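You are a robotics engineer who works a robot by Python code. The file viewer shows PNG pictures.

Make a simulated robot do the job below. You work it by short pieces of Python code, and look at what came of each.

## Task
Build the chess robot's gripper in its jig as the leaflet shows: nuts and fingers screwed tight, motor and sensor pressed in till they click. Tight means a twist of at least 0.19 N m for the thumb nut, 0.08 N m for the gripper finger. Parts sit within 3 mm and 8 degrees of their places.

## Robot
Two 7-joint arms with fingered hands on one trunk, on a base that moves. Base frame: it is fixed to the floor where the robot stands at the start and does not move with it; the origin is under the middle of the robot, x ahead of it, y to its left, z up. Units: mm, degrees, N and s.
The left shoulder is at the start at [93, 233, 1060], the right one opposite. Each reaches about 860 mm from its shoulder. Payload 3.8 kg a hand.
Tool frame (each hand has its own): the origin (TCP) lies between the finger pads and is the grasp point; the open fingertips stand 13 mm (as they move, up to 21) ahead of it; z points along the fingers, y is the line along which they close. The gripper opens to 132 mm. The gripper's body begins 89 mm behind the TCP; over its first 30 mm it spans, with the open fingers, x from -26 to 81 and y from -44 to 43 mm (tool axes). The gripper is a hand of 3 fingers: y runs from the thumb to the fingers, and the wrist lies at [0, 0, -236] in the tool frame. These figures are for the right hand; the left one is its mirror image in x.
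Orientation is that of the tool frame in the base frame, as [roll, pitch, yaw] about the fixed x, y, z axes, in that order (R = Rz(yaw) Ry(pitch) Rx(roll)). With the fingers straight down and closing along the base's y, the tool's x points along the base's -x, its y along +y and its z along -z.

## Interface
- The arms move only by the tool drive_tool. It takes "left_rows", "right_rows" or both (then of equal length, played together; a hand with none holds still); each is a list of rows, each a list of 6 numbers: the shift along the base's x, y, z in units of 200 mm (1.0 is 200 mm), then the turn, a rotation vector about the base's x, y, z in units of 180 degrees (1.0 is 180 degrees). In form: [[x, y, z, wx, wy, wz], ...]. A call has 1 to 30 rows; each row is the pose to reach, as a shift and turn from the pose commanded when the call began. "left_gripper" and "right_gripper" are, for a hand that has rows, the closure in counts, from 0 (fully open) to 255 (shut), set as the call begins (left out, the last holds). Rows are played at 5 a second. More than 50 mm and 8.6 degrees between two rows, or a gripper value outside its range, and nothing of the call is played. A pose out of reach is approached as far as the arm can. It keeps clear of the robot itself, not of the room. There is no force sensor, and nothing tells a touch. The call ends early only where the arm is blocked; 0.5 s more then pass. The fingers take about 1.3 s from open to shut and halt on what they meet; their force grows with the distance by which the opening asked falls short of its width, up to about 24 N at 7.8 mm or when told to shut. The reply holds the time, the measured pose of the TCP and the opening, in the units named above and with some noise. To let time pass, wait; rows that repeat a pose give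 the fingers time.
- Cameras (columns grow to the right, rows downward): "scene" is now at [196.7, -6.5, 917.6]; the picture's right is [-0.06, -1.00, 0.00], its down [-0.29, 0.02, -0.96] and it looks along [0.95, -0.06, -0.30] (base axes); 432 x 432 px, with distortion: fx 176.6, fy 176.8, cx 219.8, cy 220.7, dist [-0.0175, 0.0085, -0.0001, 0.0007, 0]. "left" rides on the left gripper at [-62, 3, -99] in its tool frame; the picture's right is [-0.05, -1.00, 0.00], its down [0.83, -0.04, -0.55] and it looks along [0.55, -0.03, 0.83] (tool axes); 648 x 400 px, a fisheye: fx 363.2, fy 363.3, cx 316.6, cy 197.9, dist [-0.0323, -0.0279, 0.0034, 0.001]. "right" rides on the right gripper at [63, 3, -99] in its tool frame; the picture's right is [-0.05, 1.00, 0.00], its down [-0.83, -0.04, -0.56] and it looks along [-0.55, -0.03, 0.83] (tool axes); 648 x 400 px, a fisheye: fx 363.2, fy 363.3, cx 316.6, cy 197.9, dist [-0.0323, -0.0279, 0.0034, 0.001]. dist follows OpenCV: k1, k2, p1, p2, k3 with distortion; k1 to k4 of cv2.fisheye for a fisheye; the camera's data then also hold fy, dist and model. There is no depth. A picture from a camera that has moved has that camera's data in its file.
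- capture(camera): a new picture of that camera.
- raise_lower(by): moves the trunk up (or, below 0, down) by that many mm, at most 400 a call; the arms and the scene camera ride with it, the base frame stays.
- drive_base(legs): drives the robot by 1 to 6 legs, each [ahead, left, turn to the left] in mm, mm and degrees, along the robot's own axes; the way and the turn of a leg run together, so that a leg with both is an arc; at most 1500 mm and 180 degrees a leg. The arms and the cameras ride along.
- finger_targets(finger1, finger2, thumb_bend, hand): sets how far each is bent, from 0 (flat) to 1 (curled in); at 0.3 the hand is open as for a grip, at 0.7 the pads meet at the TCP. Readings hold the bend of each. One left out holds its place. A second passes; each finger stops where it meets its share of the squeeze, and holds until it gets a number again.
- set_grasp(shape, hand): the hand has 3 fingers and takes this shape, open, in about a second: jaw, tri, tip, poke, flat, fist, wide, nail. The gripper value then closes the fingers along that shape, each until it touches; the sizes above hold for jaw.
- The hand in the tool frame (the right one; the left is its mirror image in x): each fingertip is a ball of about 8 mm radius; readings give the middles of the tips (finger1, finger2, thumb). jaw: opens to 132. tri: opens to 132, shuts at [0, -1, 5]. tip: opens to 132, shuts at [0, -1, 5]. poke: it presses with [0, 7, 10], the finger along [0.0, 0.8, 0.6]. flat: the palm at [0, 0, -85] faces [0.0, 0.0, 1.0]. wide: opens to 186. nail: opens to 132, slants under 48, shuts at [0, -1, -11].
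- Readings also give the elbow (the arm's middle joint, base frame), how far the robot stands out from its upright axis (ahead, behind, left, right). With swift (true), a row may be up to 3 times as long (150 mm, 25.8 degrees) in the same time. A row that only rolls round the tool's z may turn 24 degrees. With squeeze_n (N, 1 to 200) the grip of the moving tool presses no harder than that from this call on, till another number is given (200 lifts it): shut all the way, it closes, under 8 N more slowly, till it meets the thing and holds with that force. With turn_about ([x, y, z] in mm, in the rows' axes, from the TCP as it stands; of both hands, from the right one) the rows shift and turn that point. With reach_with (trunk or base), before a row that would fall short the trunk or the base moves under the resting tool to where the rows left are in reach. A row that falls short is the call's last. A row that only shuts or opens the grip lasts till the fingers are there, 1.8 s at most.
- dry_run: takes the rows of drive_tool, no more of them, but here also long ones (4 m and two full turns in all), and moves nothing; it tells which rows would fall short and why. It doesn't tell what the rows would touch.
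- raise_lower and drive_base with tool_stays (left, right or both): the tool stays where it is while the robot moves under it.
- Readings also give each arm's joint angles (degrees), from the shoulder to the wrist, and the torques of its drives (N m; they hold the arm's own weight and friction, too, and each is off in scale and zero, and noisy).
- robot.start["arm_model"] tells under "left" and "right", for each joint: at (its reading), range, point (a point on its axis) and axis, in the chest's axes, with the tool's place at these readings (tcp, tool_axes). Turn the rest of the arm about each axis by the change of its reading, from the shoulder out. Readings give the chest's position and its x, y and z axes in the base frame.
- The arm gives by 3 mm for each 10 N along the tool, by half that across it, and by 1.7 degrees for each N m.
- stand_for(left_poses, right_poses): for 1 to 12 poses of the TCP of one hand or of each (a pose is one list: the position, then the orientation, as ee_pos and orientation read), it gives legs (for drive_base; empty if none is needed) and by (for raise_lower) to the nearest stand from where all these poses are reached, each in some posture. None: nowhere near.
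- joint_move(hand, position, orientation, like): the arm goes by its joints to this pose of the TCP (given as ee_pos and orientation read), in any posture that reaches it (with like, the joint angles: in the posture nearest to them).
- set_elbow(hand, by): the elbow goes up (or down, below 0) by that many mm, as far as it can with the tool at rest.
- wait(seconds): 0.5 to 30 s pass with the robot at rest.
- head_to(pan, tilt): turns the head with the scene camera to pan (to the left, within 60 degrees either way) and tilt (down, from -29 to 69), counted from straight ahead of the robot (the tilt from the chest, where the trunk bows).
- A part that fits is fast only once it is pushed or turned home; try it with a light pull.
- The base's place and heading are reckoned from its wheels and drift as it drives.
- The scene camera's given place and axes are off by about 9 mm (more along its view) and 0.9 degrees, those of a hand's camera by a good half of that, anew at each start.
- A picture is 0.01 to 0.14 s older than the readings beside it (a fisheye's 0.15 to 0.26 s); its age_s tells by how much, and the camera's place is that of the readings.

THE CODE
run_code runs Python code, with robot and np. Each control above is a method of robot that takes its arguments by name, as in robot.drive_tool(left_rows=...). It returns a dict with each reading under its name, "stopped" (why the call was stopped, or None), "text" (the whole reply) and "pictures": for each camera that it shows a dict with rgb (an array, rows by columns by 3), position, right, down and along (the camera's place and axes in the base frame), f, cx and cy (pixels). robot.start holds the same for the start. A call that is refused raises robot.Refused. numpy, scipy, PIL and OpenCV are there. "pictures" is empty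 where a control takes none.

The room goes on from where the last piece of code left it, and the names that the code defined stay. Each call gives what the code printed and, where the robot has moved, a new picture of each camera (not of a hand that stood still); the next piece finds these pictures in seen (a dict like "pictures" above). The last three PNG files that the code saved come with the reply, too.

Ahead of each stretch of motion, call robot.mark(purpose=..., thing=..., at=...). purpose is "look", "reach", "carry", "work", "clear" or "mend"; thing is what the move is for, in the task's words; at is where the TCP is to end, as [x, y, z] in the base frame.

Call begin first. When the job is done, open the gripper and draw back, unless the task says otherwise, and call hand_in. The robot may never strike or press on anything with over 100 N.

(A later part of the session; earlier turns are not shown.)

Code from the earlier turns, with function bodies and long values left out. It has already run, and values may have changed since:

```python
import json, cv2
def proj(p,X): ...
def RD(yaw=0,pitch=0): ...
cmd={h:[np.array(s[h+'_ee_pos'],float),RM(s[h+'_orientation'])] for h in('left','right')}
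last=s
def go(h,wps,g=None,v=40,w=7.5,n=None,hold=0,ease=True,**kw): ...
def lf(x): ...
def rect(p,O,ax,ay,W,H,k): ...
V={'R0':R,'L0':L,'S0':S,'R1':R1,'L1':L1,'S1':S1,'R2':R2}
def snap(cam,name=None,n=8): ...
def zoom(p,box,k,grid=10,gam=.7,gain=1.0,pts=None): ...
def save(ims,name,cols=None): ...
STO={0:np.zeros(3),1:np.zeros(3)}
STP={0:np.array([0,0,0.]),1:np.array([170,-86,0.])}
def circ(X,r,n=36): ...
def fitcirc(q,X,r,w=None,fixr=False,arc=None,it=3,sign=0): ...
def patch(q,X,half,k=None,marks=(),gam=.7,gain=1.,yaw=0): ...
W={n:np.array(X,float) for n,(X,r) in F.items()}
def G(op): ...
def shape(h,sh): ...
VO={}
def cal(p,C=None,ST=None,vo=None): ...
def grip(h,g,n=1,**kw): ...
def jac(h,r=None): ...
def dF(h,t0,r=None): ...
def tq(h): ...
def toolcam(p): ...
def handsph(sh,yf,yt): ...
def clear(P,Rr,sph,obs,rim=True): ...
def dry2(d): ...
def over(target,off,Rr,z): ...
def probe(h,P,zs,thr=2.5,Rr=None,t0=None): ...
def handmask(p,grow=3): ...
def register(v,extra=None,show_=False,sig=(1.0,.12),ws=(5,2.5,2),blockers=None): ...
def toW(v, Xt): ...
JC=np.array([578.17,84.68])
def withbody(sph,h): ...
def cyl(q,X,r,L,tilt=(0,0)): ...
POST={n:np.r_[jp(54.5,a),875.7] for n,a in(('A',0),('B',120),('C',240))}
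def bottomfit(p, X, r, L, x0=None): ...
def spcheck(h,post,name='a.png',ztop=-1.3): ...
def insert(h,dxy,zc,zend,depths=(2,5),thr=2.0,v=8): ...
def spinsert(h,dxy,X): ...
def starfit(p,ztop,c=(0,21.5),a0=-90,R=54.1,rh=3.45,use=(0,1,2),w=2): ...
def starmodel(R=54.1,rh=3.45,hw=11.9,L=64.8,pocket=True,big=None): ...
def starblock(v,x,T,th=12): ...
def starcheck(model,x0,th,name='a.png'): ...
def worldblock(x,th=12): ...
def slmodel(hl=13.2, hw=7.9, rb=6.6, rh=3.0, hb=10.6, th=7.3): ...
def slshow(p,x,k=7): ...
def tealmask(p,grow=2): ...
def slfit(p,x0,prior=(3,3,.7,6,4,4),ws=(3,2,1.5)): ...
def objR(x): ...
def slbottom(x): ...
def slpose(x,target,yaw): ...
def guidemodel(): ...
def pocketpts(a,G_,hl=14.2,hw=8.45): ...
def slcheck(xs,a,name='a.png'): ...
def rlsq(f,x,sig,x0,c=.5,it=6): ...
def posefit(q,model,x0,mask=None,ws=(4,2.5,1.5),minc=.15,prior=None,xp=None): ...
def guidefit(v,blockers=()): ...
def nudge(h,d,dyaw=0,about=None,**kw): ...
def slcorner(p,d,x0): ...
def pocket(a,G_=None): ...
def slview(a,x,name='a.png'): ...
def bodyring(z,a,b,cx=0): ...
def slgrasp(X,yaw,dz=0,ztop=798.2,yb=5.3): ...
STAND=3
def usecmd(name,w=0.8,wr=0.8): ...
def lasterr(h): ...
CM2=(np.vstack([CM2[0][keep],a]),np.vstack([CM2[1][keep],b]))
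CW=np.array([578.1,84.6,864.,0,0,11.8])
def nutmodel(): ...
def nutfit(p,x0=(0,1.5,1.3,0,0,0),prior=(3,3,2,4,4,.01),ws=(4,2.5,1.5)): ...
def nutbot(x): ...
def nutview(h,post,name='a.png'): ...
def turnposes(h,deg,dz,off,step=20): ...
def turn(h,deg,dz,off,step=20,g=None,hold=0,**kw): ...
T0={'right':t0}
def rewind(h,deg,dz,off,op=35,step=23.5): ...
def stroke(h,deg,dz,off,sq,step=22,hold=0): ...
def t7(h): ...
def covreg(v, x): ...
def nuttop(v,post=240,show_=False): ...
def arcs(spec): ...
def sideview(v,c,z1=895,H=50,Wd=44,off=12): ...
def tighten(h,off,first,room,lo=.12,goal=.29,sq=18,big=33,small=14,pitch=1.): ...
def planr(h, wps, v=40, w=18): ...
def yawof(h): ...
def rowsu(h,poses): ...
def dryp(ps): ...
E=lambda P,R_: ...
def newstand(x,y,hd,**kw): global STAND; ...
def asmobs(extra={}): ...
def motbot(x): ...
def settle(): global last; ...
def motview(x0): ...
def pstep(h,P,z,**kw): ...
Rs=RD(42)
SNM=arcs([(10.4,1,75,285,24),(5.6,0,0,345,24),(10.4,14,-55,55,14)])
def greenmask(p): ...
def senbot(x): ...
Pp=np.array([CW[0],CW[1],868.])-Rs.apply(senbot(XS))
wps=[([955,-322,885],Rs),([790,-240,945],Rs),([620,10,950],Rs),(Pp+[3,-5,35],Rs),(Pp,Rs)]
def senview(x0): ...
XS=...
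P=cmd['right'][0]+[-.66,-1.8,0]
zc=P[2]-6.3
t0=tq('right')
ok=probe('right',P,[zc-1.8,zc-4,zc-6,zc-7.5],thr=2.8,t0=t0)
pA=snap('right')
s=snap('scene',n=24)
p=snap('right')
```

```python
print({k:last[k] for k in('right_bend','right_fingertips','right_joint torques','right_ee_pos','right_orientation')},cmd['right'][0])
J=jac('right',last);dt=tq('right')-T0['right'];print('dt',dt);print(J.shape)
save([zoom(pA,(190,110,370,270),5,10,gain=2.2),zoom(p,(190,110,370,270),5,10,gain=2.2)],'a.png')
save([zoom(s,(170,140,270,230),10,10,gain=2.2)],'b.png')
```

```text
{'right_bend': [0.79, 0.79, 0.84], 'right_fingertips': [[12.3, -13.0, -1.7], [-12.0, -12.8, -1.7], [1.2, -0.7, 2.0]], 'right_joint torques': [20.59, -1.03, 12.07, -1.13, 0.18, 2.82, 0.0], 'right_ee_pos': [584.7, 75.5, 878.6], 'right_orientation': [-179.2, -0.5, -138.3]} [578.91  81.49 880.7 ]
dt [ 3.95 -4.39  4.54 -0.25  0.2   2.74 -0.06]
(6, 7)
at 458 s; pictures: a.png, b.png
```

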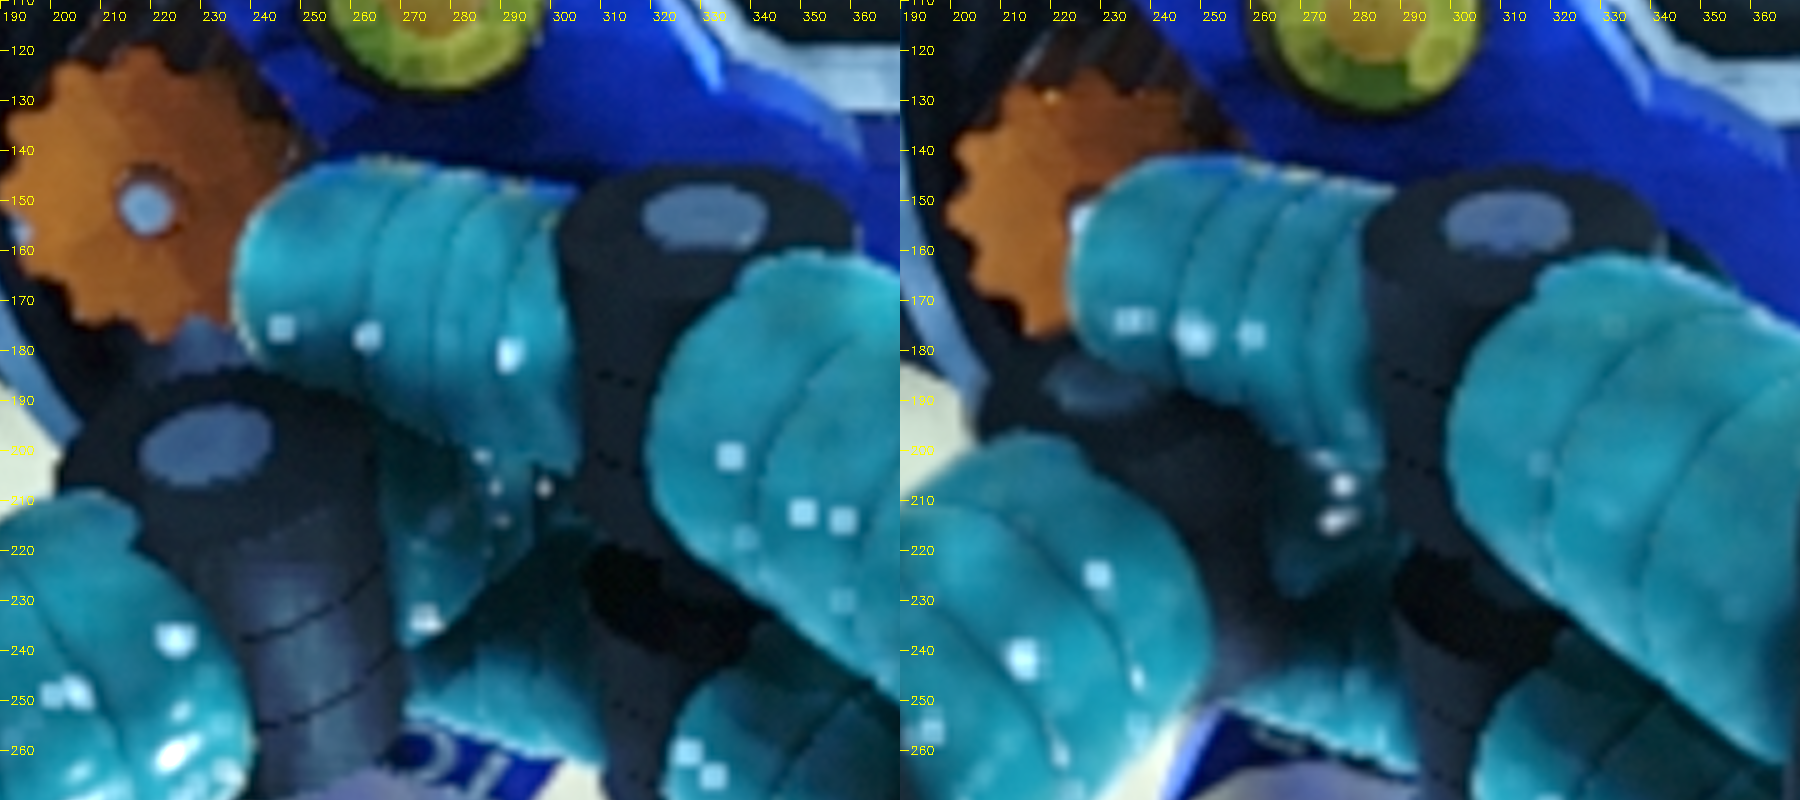

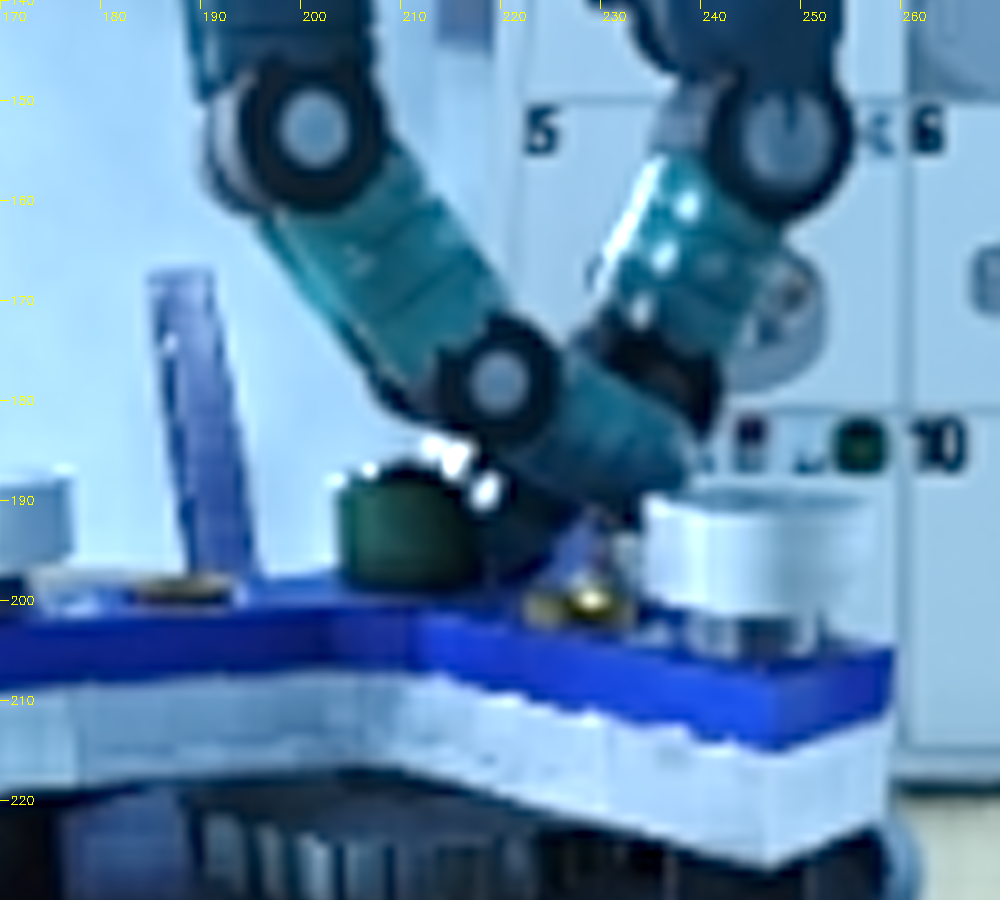

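```python
robot.mark(purpose='mend',thing='sensor',at=[float(P[0]),float(P[1]),908.])
last=robot.finger_targets(thumb_bend=0.6,hand='right')
print({k:last[k] for k in('right_bend','right_fingertips','right_joint torques','right_ee_pos')},dF('right',T0['right']))
s=snap('scene',n=16)
save([zoom(s,(170,140,270,230),8,10,gain=2.2)],'b.png')
```

```text
{'right_bend': [0.83, 0.83, 0.67], 'right_fingertips': [[12.5, -20.4, -5.5], [-12.1, -20.1, -6.3], [-0.3, -9.9, 0.1]], 'right_joint torques': [17.78, 2.36, 7.9, -1.41, 0.02, 0.27, 0.02], 'right_ee_pos': [580.0, 81.1, 881.3]} -1.972322525571928
S42
at 459 s; pictures: scene, right, b.png
```

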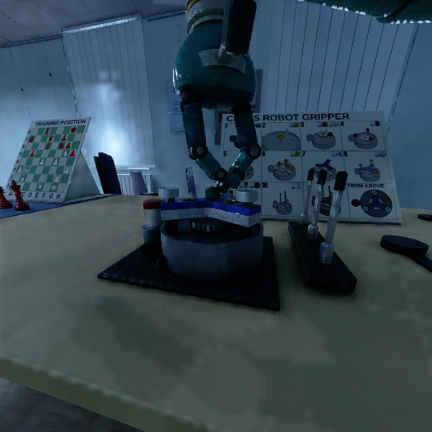

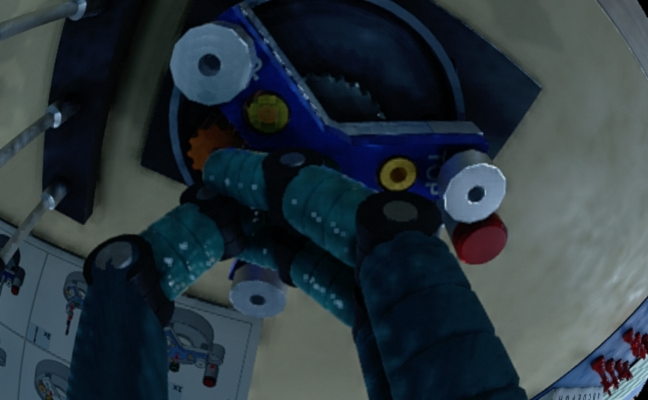

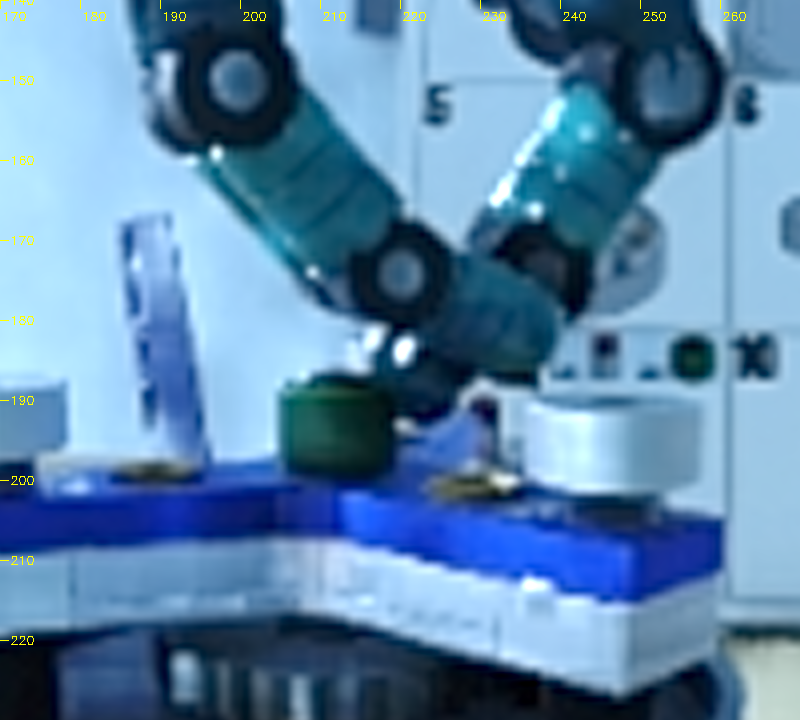

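```python
go('right',[([P[0]+1,P[1]-1,893],None),([P[0]+3,P[1]-3,910],None)],v=12,quiet=True)
r=shape('right','poke');print(r['text'])
settle()
s=snap('scene',n=24);p=snap('right')
save([zoom(s,(160,110,280,230),6,10,gain=2.2),sideview(s['name'],CW,z1=900,H=50,Wd=50,off=0)],'b.png')
```

```text
time_s: 461.8
left_ee_pos: [454.4, 430.8, 935.9]
left_orientation: [179.8, 0.0, -52.4]
left_opening: 43.0
left_shape: jaw
left_bend: [0.57, 0.56, 0.57]
left_fingertips: [[-11.8, 30.4, 5.9], [12.3, 29.6, 4.9], [-0.2, -31.2, 4.4]]
left_joint angles: [123.2, 97.8, -78.6, 109.2, -72.0, 95.3, 49.4]
left_joint torques: [8.99, 1.4, 6.21, -1.56, -0.06, 0.15, -0.19]
left_elbow: [161.0, 465.5, 1135.1]
right_ee_pos: [583.4, 79.9, 910.0]
right_orientation: [-179.9, -0.3, -138.0]
right_opening: 0.1
right_shape: poke
right_bend: [0.76, 0.76, 1.0]
right_fingertips: [[11.5, 10.1, -20.5], [-11.8, 9.7, -20.0], [-0.3, 29.7, -14.3]]
right_joint angles: [123.2, 47.2, -66.8, 111.8, 103.0, -97.0, -10.3]
right_joint torques: [17.02, 2.98, 7.52, -1.37, 0.0, 0.1, 0.01]
right_elbow: [713.5, -185.3, 1103.0]
trunk travel left (down, up): [-340.0, 142.0]
robot x, y, heading: [208.2, -97.3, 28.3]
stands out: [536.0, 280.0, 592.0, 373.0]
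chest position: [252.4, -75.0, 1039.5]
chest axes: [[0.7649, 0.4086, -0.498], [-0.4712, 0.882, 0.0], [0.4392, 0.2347, 0.8672]]
head pan, tilt: [-3.5, 17.2]
S43
R104 tcp [582.3   79.18 908.69] err [ 0.39  0.69 -1.31] rot err [-0.06  0.08  0.  ] tips [[12.5, 9.7, -21.2], [-11.8, 11.1, -20.2], [-0.3, 30.9, -14.4]] 0.1
S43 reg [ 0.44 -1.56 -0.12 -0.01  0.09 -0.01] n 124 med px 0.19
at 462 s; pictures: scene, right, b.png
```

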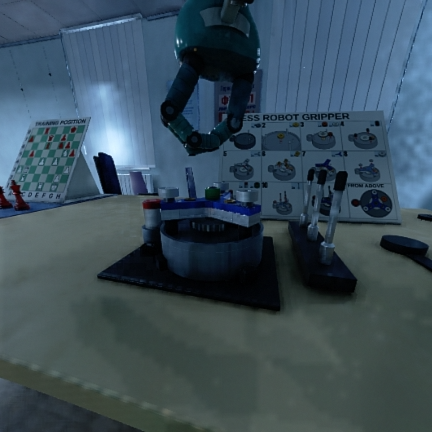

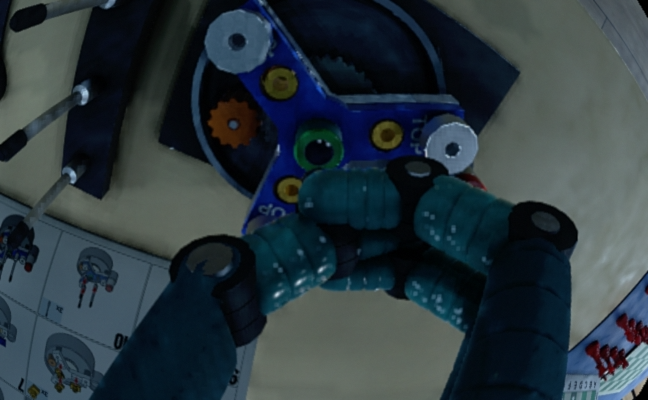

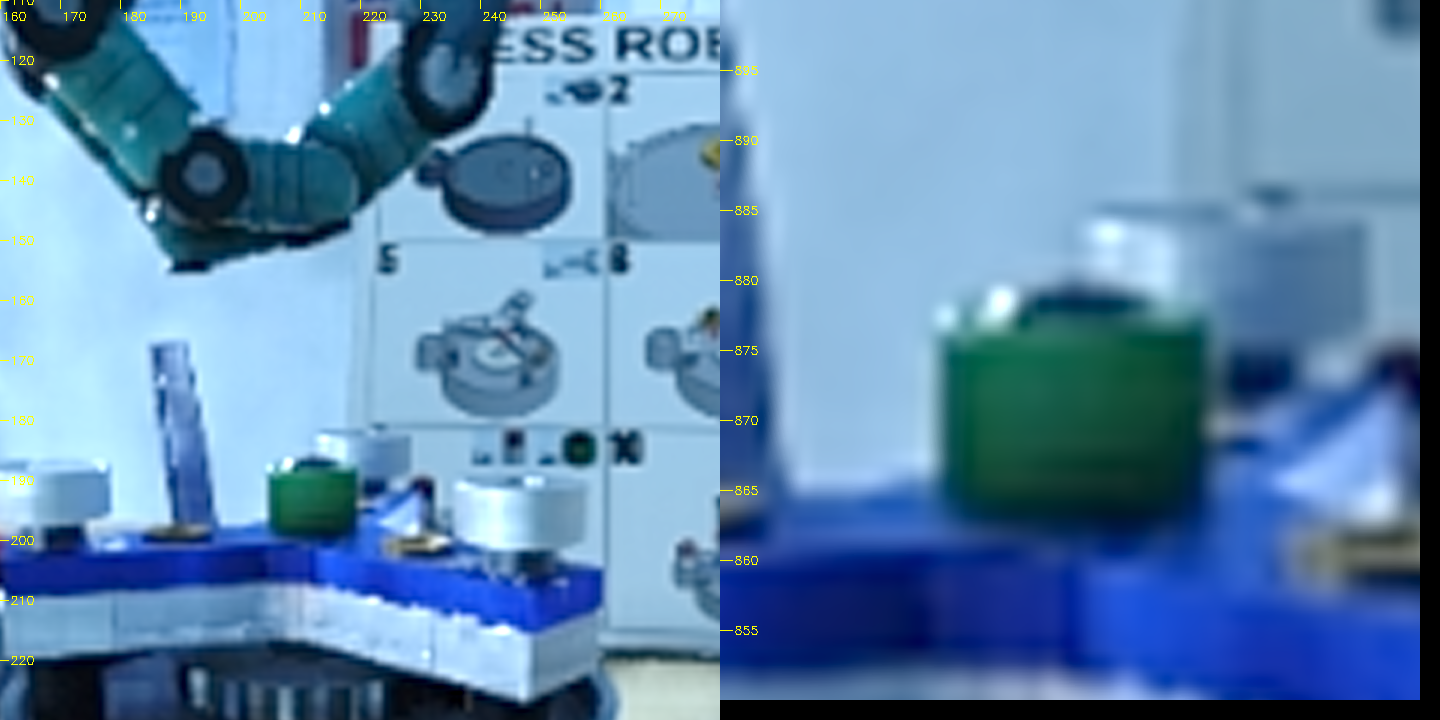

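```python
r=grip('right',0,n=1,quiet=True,squeeze_n=200);print({k:last[k] for k in('right_shape','right_bend','right_fingertips','right_opening')})
settle();s=snap('scene',n=24);p=snap('right')
a,b_=V['S39'],s
def flow(a,b,box):
    x0,y0,x1,y1=box;A=np.asarray(a['rgb'],np.float32).mean(2)[y0:y1,x0:x1];B=np.asarray(b['rgb'],np.float32).mean(2)[y0:y1,x0:x1]
    M=np.eye(2,3,dtype=np.float32);cc,M=cv2.findTransformECC(A,B,M,cv2.MOTION_TRANSLATION,(3,100,1e-5));return M[:,2].round(2),round(cc,3)
for n,box in(('housing',(155,225,275,290)),('plateL',(90,255,135,290)),('plateR',(255,280,295,320)),('rack',(290,230,365,300)),('leaflet',(300,120,395,170)),('stand',(372,230,430,262))): print(n,flow(a,b_,box))
save([zoom(s,(160,110,280,230),6,10,gain=2.2)],'b.png')
```

```text
{'right_shape': 'poke', 'right_bend': [0.76, 0.76, 1.0], 'right_fingertips': [[12.5, 9.7, -21.2], [-11.8, 11.1, -20.2], [-0.3, 30.9, -14.4]], 'right_opening': 0.1}
S44
R105 tcp [582.3   79.18 908.69] err [ 0.39  0.69 -1.31] rot err [-0.06  0.08  0.  ] tips [[12.5, 9.7, -21.2], [-11.8, 11.1, -20.2], [-0.3, 30.9, -14.4]] 0.1
housing (array([-1.92,  0.12], dtype=float32), 0.97)
plateL (array([ 0.23, -0.29], dtype=float32), 0.988)
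plateR (array([-0.28, -0.31], dtype=float32), 0.985)
rack (array([-0.34,  0.28], dtype=float32), 0.985)
leaflet (array([ 0.02, -0.02], dtype=float32), 0.983)
stand (array([ 0.38, -0.29], dtype=float32), 0.969)
at 463 s; pictures: scene, b.png
```

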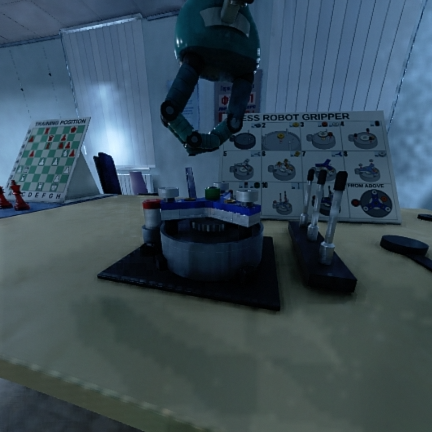

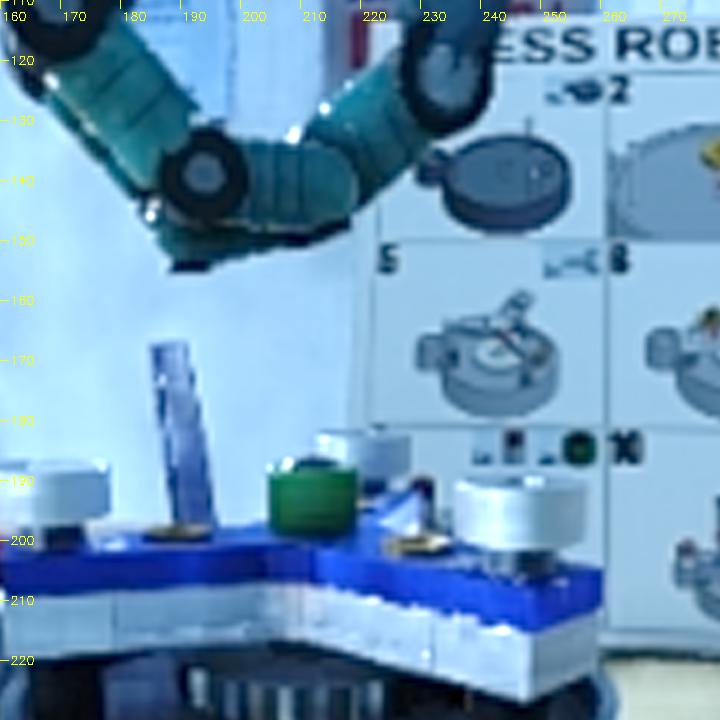

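```python
v='R105';usecmd(v,.6,.5);VO[v]=np.array([2.,-.5,0,0,0,0])
nuts=[np.vstack([circ([*POST[n][:2],z],14,12) for z in(864,880)]) for n in 'ABC']
register(v,blockers=nuts+worldblock(CW,19),sig=(3,.1));print(VO['R100'],VO['R105']-VO['R100'])
q=cal(V[v]);m=handmask(V[v],2);m[165:,:]=1
for B in nuts+[np.vstack([circ([*CW[:2],z],12,12) for z in(864,880)])]: cv2.fillConvexPoly(m,cv2.convexHull(proj(q,B).astype(np.int32)),1)
xc,ec,uvc,Tc=posefit(q,CM2,CW,mask=m,prior=[1,1,.1,.05,.05,2],ws=(4,3,2,1.5));print('cover',xc-CW,len(uvc))
print('sensor',fitcirc(q,[*CW[:2],878.2],5.6,w=1.5))
ims=[]
for vv in('R70','R62','R89','L39','L34'):
    ims.append(patch(cal(V[vv]),[JC[0],JC[1],800],115,2.6,gain=3.5,gam=.6,marks=[circ([JC[0],JC[1],800],68.3,60)]))
ims.append(patch(q,[JC[0],JC[1],800],115,2.6,gain=3.5,gam=.6,marks=[circ([JC[0],JC[1],800],68.3,60)]))
save(ims,'a.png',3)
```

```text
R105 reg [ 1.46 -1.24  0.43  0.   -0.01 -0.  ] n 74 med px 0.08
[ 0.97  1.19  0.07  0.03 -0.02  0.  ] [ 0.49 -2.43  0.36 -0.03  0.01 -0.  ]
cover [ 0.86 -0.38 -0.   -0.   -0.    0.12] 60
sensor (array([578.3 ,  84.25, 878.2 ]), np.float64(5.611782072324936), np.float64(0.07867803873751464))
at 463 s; pictures: a.png
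```

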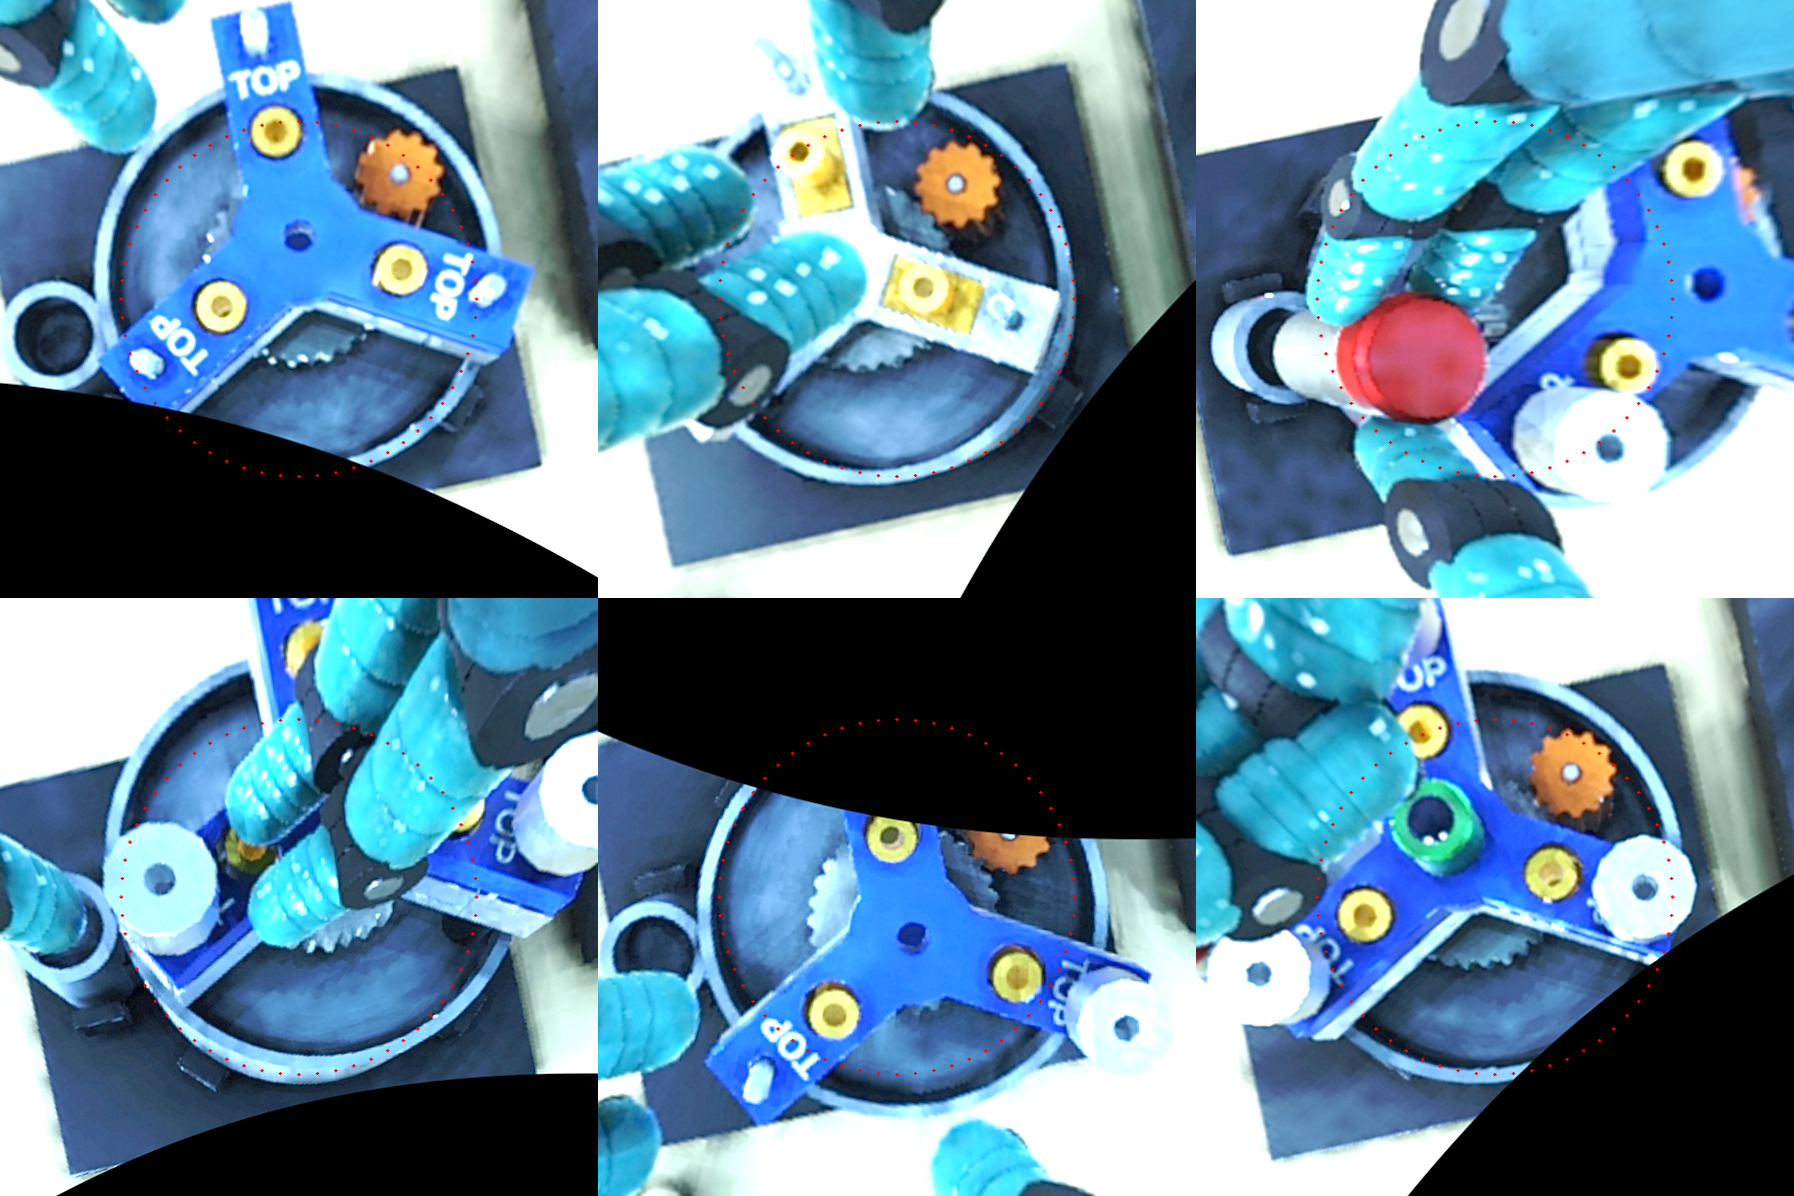

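```python
dS=np.array([1.46,-1.24,0]);OLD=STAND;STAND+=1;STO[STAND]=STO[OLD]+dS;STP[STAND]=STP[OLD]
for h in cmd: cmd[h][0]=cmd[h][0]+dS
HSH=np.array([.5,-2.35,0])   # fixed things, in the frame that now follows the housing
for n in('f1','f2','f3'): W[n]=W[n]+HSH
robot.mark(purpose='work',thing='sensor',at=[570.,94.,890.])
shape('right','tri');print(last['right_fingertips'],last['right_bend'])
Rs=RD(42);SC=np.array([578.3,84.3,878.2])
Pq=over(SC,[0,-13,0],Rs,SC[2]+13.3+4)
ob=asmobs({'motor':(*W['cup'][:2],13.5,858.5)});print(Pq,clear(Pq-[0,0,9],Rs,withbody(handsph('tri',12,13),'right'),ob))
grip('right',G(8),n=1,quiet=True)
go('right',[(Pq+[0,0,6],Rs),(Pq,Rs)],v=10,hold=2)
p=snap('right');print(last['right_fingertips'])
s=snap('scene',n=16)
save([zoom(p,(220,110,380,260),4,10,gain=1.8),sideview(s['name'],CW,z1=905,H=50,Wd=60,off=0)],'a.png')
```

```text
[[12.2, 71.6, 6.2], [-11.6, 71.7, 5.8], [-0.3, -71.5, 5.6]] [0.32, 0.32, 0.32]
[569.6   93.96 895.5 ] (6.5, 'nutB')
t 468.3 stopped None
  right [570.2, 96.5, 896.4] [-179.9, -0.3, -138.0] open 7.8 q [123.2, 43.5, -68.9, 110.6, 101.2, -95.1, -8.4] err [0.6  2.54 0.9 ]
R106 tcp [569.14  95.18 896.52] err [-0.46  1.22  1.02] rot err [-0.14  0.1   0.04] tips [[11.2, 12.2, 5.4], [-11.9, 10.8, 5.2], [0.0, -12.7, 3.6]] 7.8
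[[11.2, 12.2, 5.4], [-11.9, 10.8, 5.2], [0.0, -12.7, 3.6]]
S45
S45 reg [-1.59 -0.75 -0.25  0.01 -0.08 -0.  ] n 119 med px 0.21
at 468 s; pictures: scene, right, a.png
```

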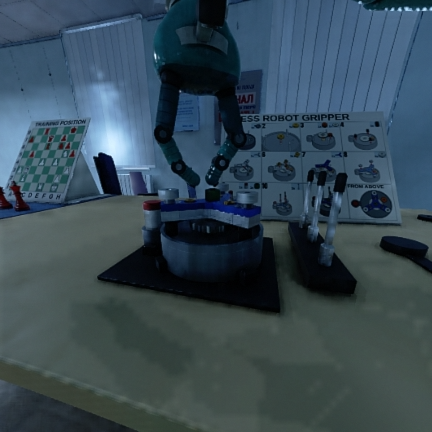

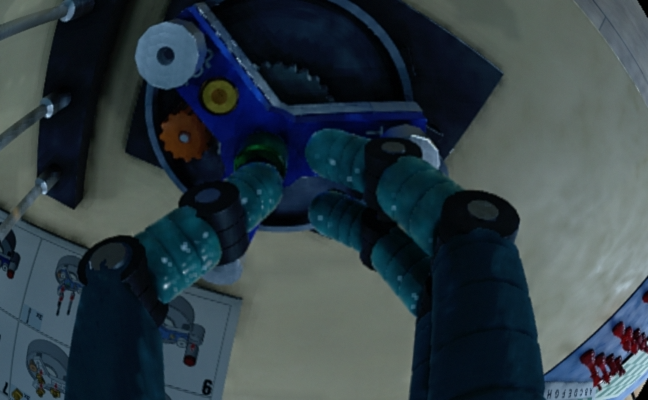

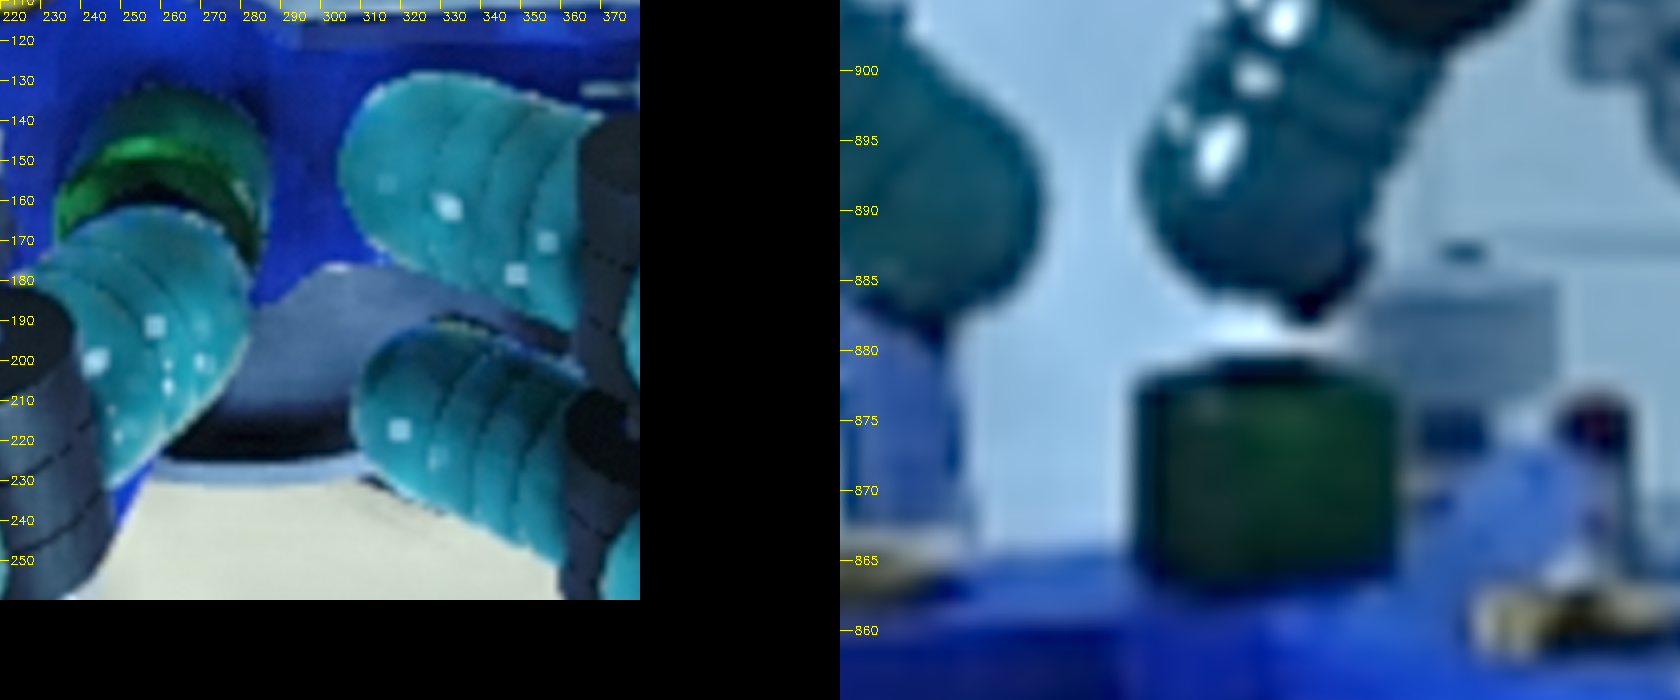

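```python
P=Pq+Rs.apply([0,1.5,0])
go('right',[([P[0],P[1],893.5],None)],v=5,quiet=True);T0['right']=tq('right')
for z in(889,886,883,880.5,878):
    f,zz=pstep('right',P,z);print(last['right_fingertips'][2])
    if f>23 or np.linalg.norm(lasterr('right')[:2])>5:break
s=snap('scene',n=24);p=snap('right')
save([zoom(p,(220,110,380,260),4,10,gain=1.8),sideview(s['name'],CW,z1=905,H=50,Wd=60,off=0)],'a.png')
```

```text
cmd 889.0 F 9.6 read z 893.9 cam z 892.9 xy [-0.64 -0.22] open 8.6 None
[0.0, -12.7, 3.6]
cmd 886.0 F 15.7 read z 893.6 cam z 892.1 xy [-0.64 -0.22] open 9.1 None
[0.0, -12.7, 3.6]
cmd 883.0 F 20.5 read z 893.4 cam z 891.9 xy [ 1.36 -1.72] open 9.5 None
[0.3, -12.2, 3.3]
cmd 880.5 F 27.0 read z 893.6 cam z 894.3 xy [ 1.56 -2.02] open 8.9 None
[0.3, -12.2, 3.3]
S46
R107 tcp [568.92  95.63 894.33] err [ 0.33  0.55 13.83] rot err [-0.33 -0.76 -0.1 ] tips [[11.2, 12.2, 5.4], [-11.9, 10.8, 5.2], [0.3, -12.2, 3.3]] 8.9
S46 reg [-1.93 -0.8  -0.84  0.02 -0.33 -0.  ] n 128 med px 0.26
at 471 s; pictures: scene, a.png
```

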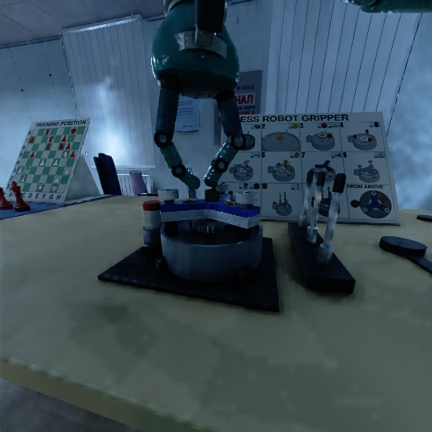

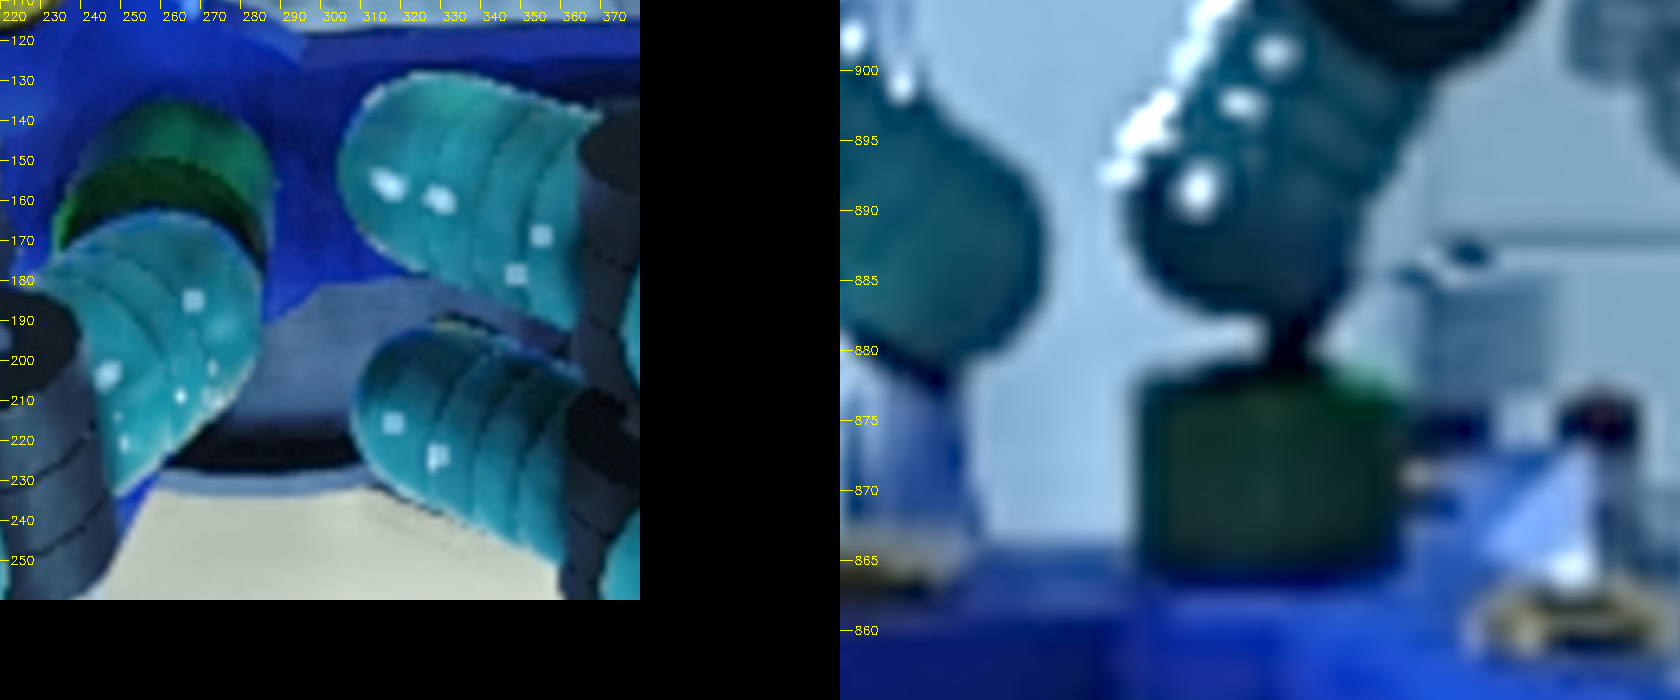

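```python
Pg=over(SC,[0,1.9],Rs,879.2)
go('right',[([P[0],P[1],898],None)],v=9,quiet=True)
robot.mark(purpose='work',thing='sensor',at=[float(a) for a in Pg])
go('right',[([Pg[0]-3,Pg[1]+3,899],None),([Pg[0],Pg[1],894],None),(Pg,None)],g=G(30),v=8,hold=2,quiet=True)
p=snap('right');t=toolcam(p);x,e,uv,T=posefit(t,SNM,[0,1.9,1.3,0,0,0],prior=(3,3,.3,.3,.3,.01),ws=(5,2.5,1.5),minc=.1);print(x,e,len(uv),last['right_ee_pos'],dF('right',T0['right']))
s=snap('scene',n=24)
save([zoom(p,(220,110,380,260),4,10,gain=1.8,pts=uv),sideview(s['name'],CW,z1=905,H=50,Wd=70,off=0)],'a.png')
```

```text
R108 tcp [578.84  84.21 878.84] err [-0.74  1.32 -0.36] rot err [-0.14 -0.04 -0.04] tips [[12.0, 22.9, 5.2], [-11.6, 22.8, 4.8], [0.5, -23.9, 4.2]] 29.7
[-0.62  1.51  1.74  0.01 -0.17 -0.  ] 0.2966447267142991 62 [579.1, 84.7, 880.3] -1.7083640951737056
S47
S47 reg [-1.39 -0.72 -0.11 -0.   -0.05 -0.  ] n 117 med px 0.2
at 473 s; pictures: scene, right, a.png
```

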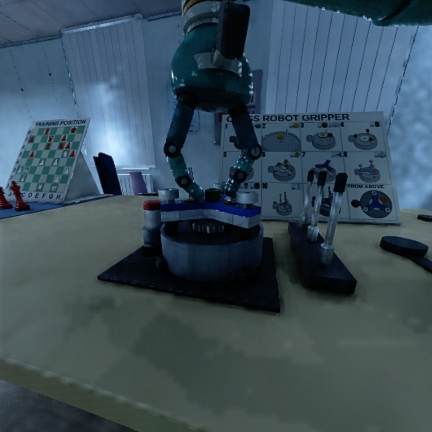

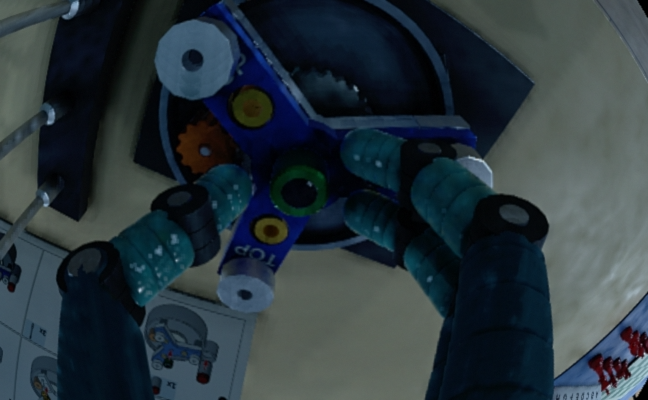

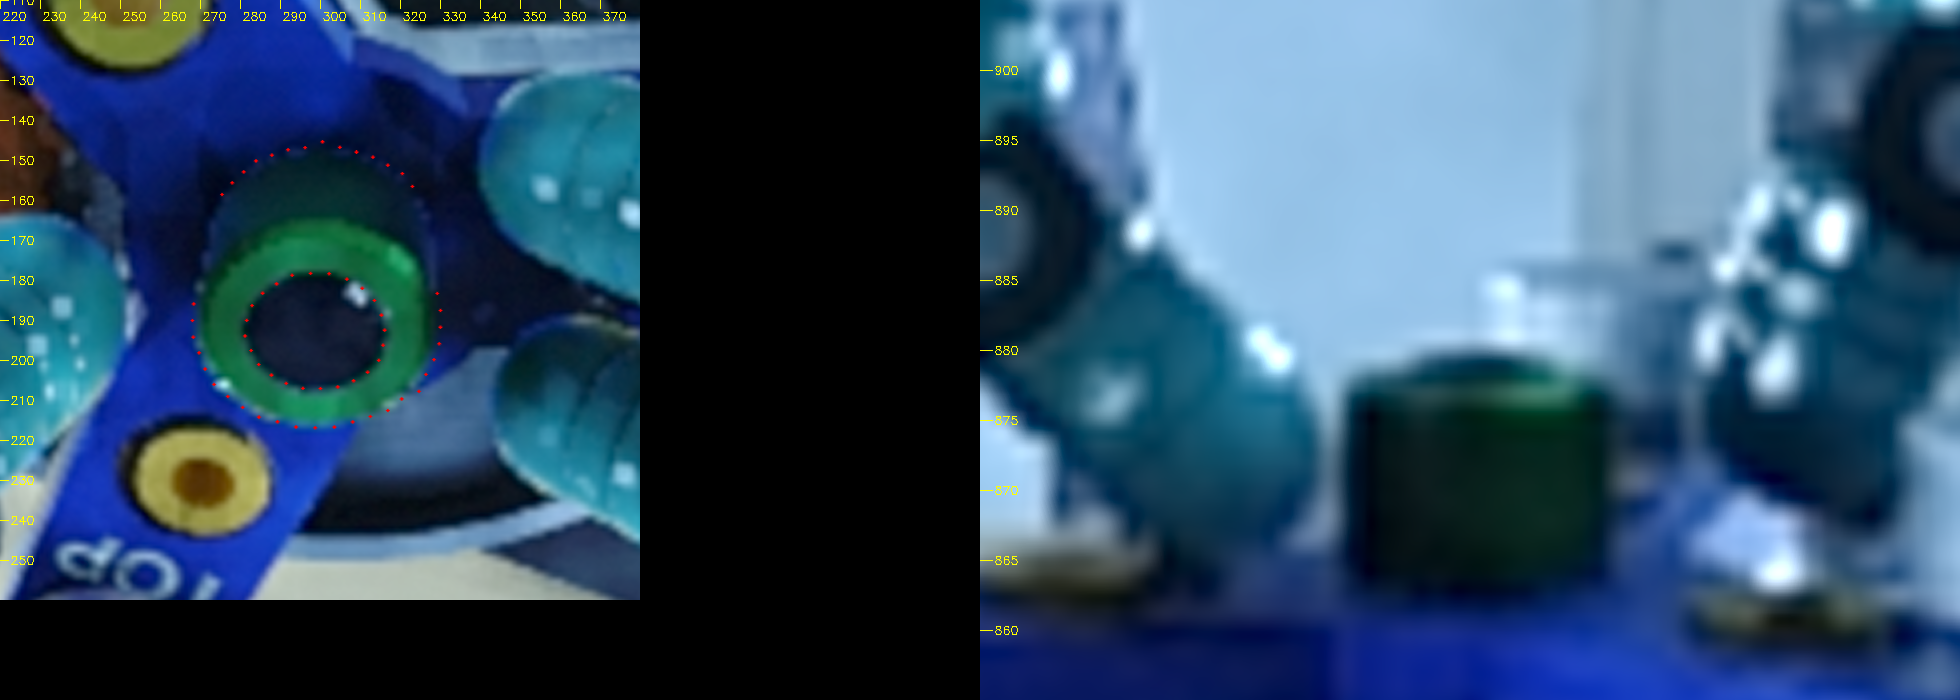

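```python
grip('right',255,n=1,squeeze_n=8,quiet=True);print(last['right_opening'],last['right_fingertips'],lasterr('right'))
T0['right']=tq('right')
if last['right_opening']>8:
    for z in(881,882.5):
        f,zz=pstep('right',Pg,z)
        if f<-5.5:break
s=snap('scene',n=24);p=snap('right')
save([zoom(p,(220,110,380,260),4,10,gain=1.8),sideview(s['name'],CW,z1=905,H=50,Wd=70,off=0)],'a.png')
```

```text
13.2 [[12.8, 10.8, 6.4], [-12.0, 14.7, 4.8], [-0.4, -16.8, 4.3]] [-0.31  0.77  1.3 ]
cmd 881.0 F -5.3 read z 880.6 cam z 880.3 xy [-0.51 -0.03] open 12.4 None
cmd 882.5 F -7.4 read z 881.0 cam z 880.7 xy [-0.61  0.07] open 10.8 None
S48
R109 tcp [577.96  83.16 880.67] err [-1.62  0.27 -1.83] rot err [-0.12  0.06 -0.02] tips [[12.0, 10.5, 4.7], [-12.5, 12.9, 4.6], [-0.1, -15.0, 3.8]] 10.8
S48 reg [-1.62 -0.69 -0.62  0.02 -0.22  0.  ] n 122 med px 0.23
at 476 s; pictures: scene, right, a.png
```

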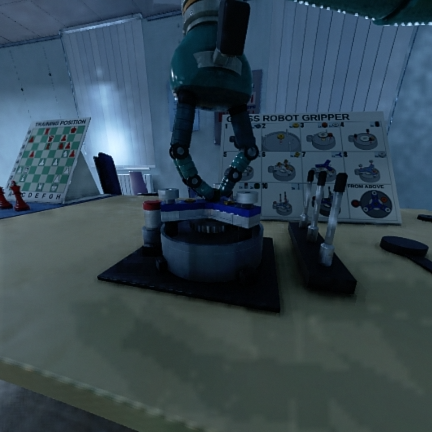

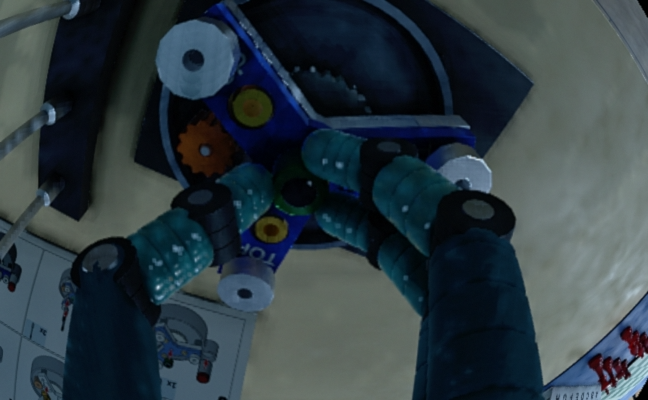

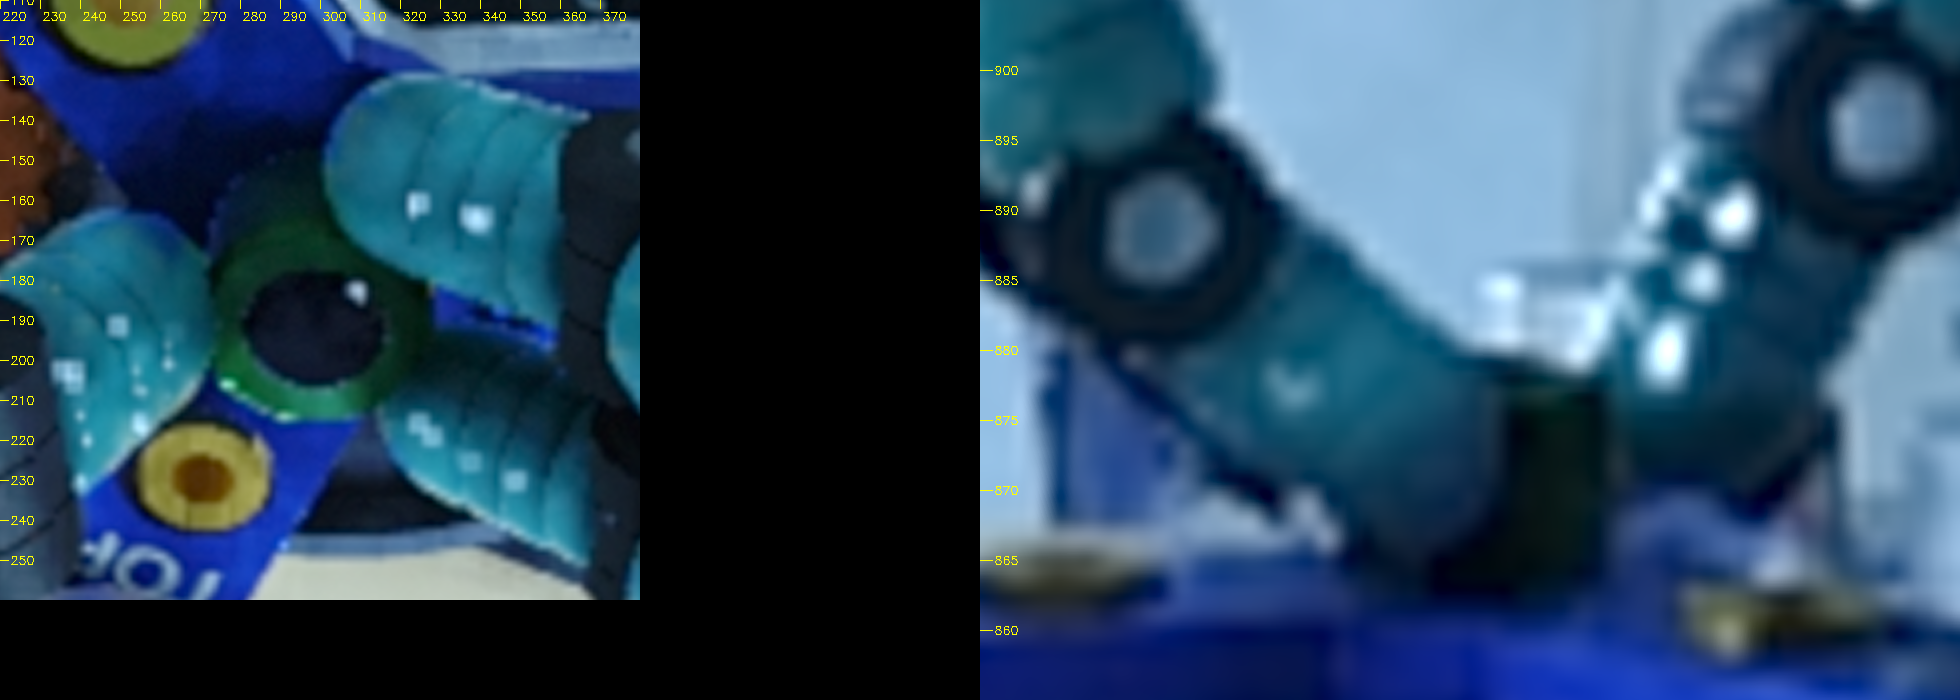

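```python
q=cal(V['R94'])
F0={n:W[n]-HSH for n in('f1','f2','f3')}
def cylview(q,c,z0,z1,half=12,k=8):
    c=np.array([c[0],c[1],0.]);d=c-q['position'];d[2]=0;d/=np.linalg.norm(d);ex=np.array([d[1],-d[0],0])
    im=rect(q,c-half*ex+[0,0,z1],ex,np.array([0,0,-1.]),2*half,z1-z0,k)
    im=np.ascontiguousarray((255*np.clip(1.6*im/255.,0,1)**.7).astype(np.uint8))
    for z in range(int(np.ceil(z0/10)*10),z1,10): cv2.line(im,(0,(z1-z)*k),(10,(z1-z)*k),(255,255,0),1);cv2.putText(im,str(z),(12,(z1-z)*k+4),0,.35,(255,255,0),1)
    for x in range(-10,11,5): cv2.line(im,(int((x+half)*k),0),(int((x+half)*k),8),(255,0,0),1)
    return im
ims=[cylview(q,F0['f3'],770,920),cylview(q,F0['f1'],770,920),cylview(cal(V['R63']),F0['f1'],770,920),cylview(cal(V['S21']),F0['f1'],770,920),cylview(cal(V['S38']),F0['f1'],770,920),cylview(cal(V['R59']),F0['f1'],770,920),cylview(cal(V['R74']),F0['f1'],770,920)]
save(ims,'a.png')
```

```text
at 476 s; pictures: a.png
```

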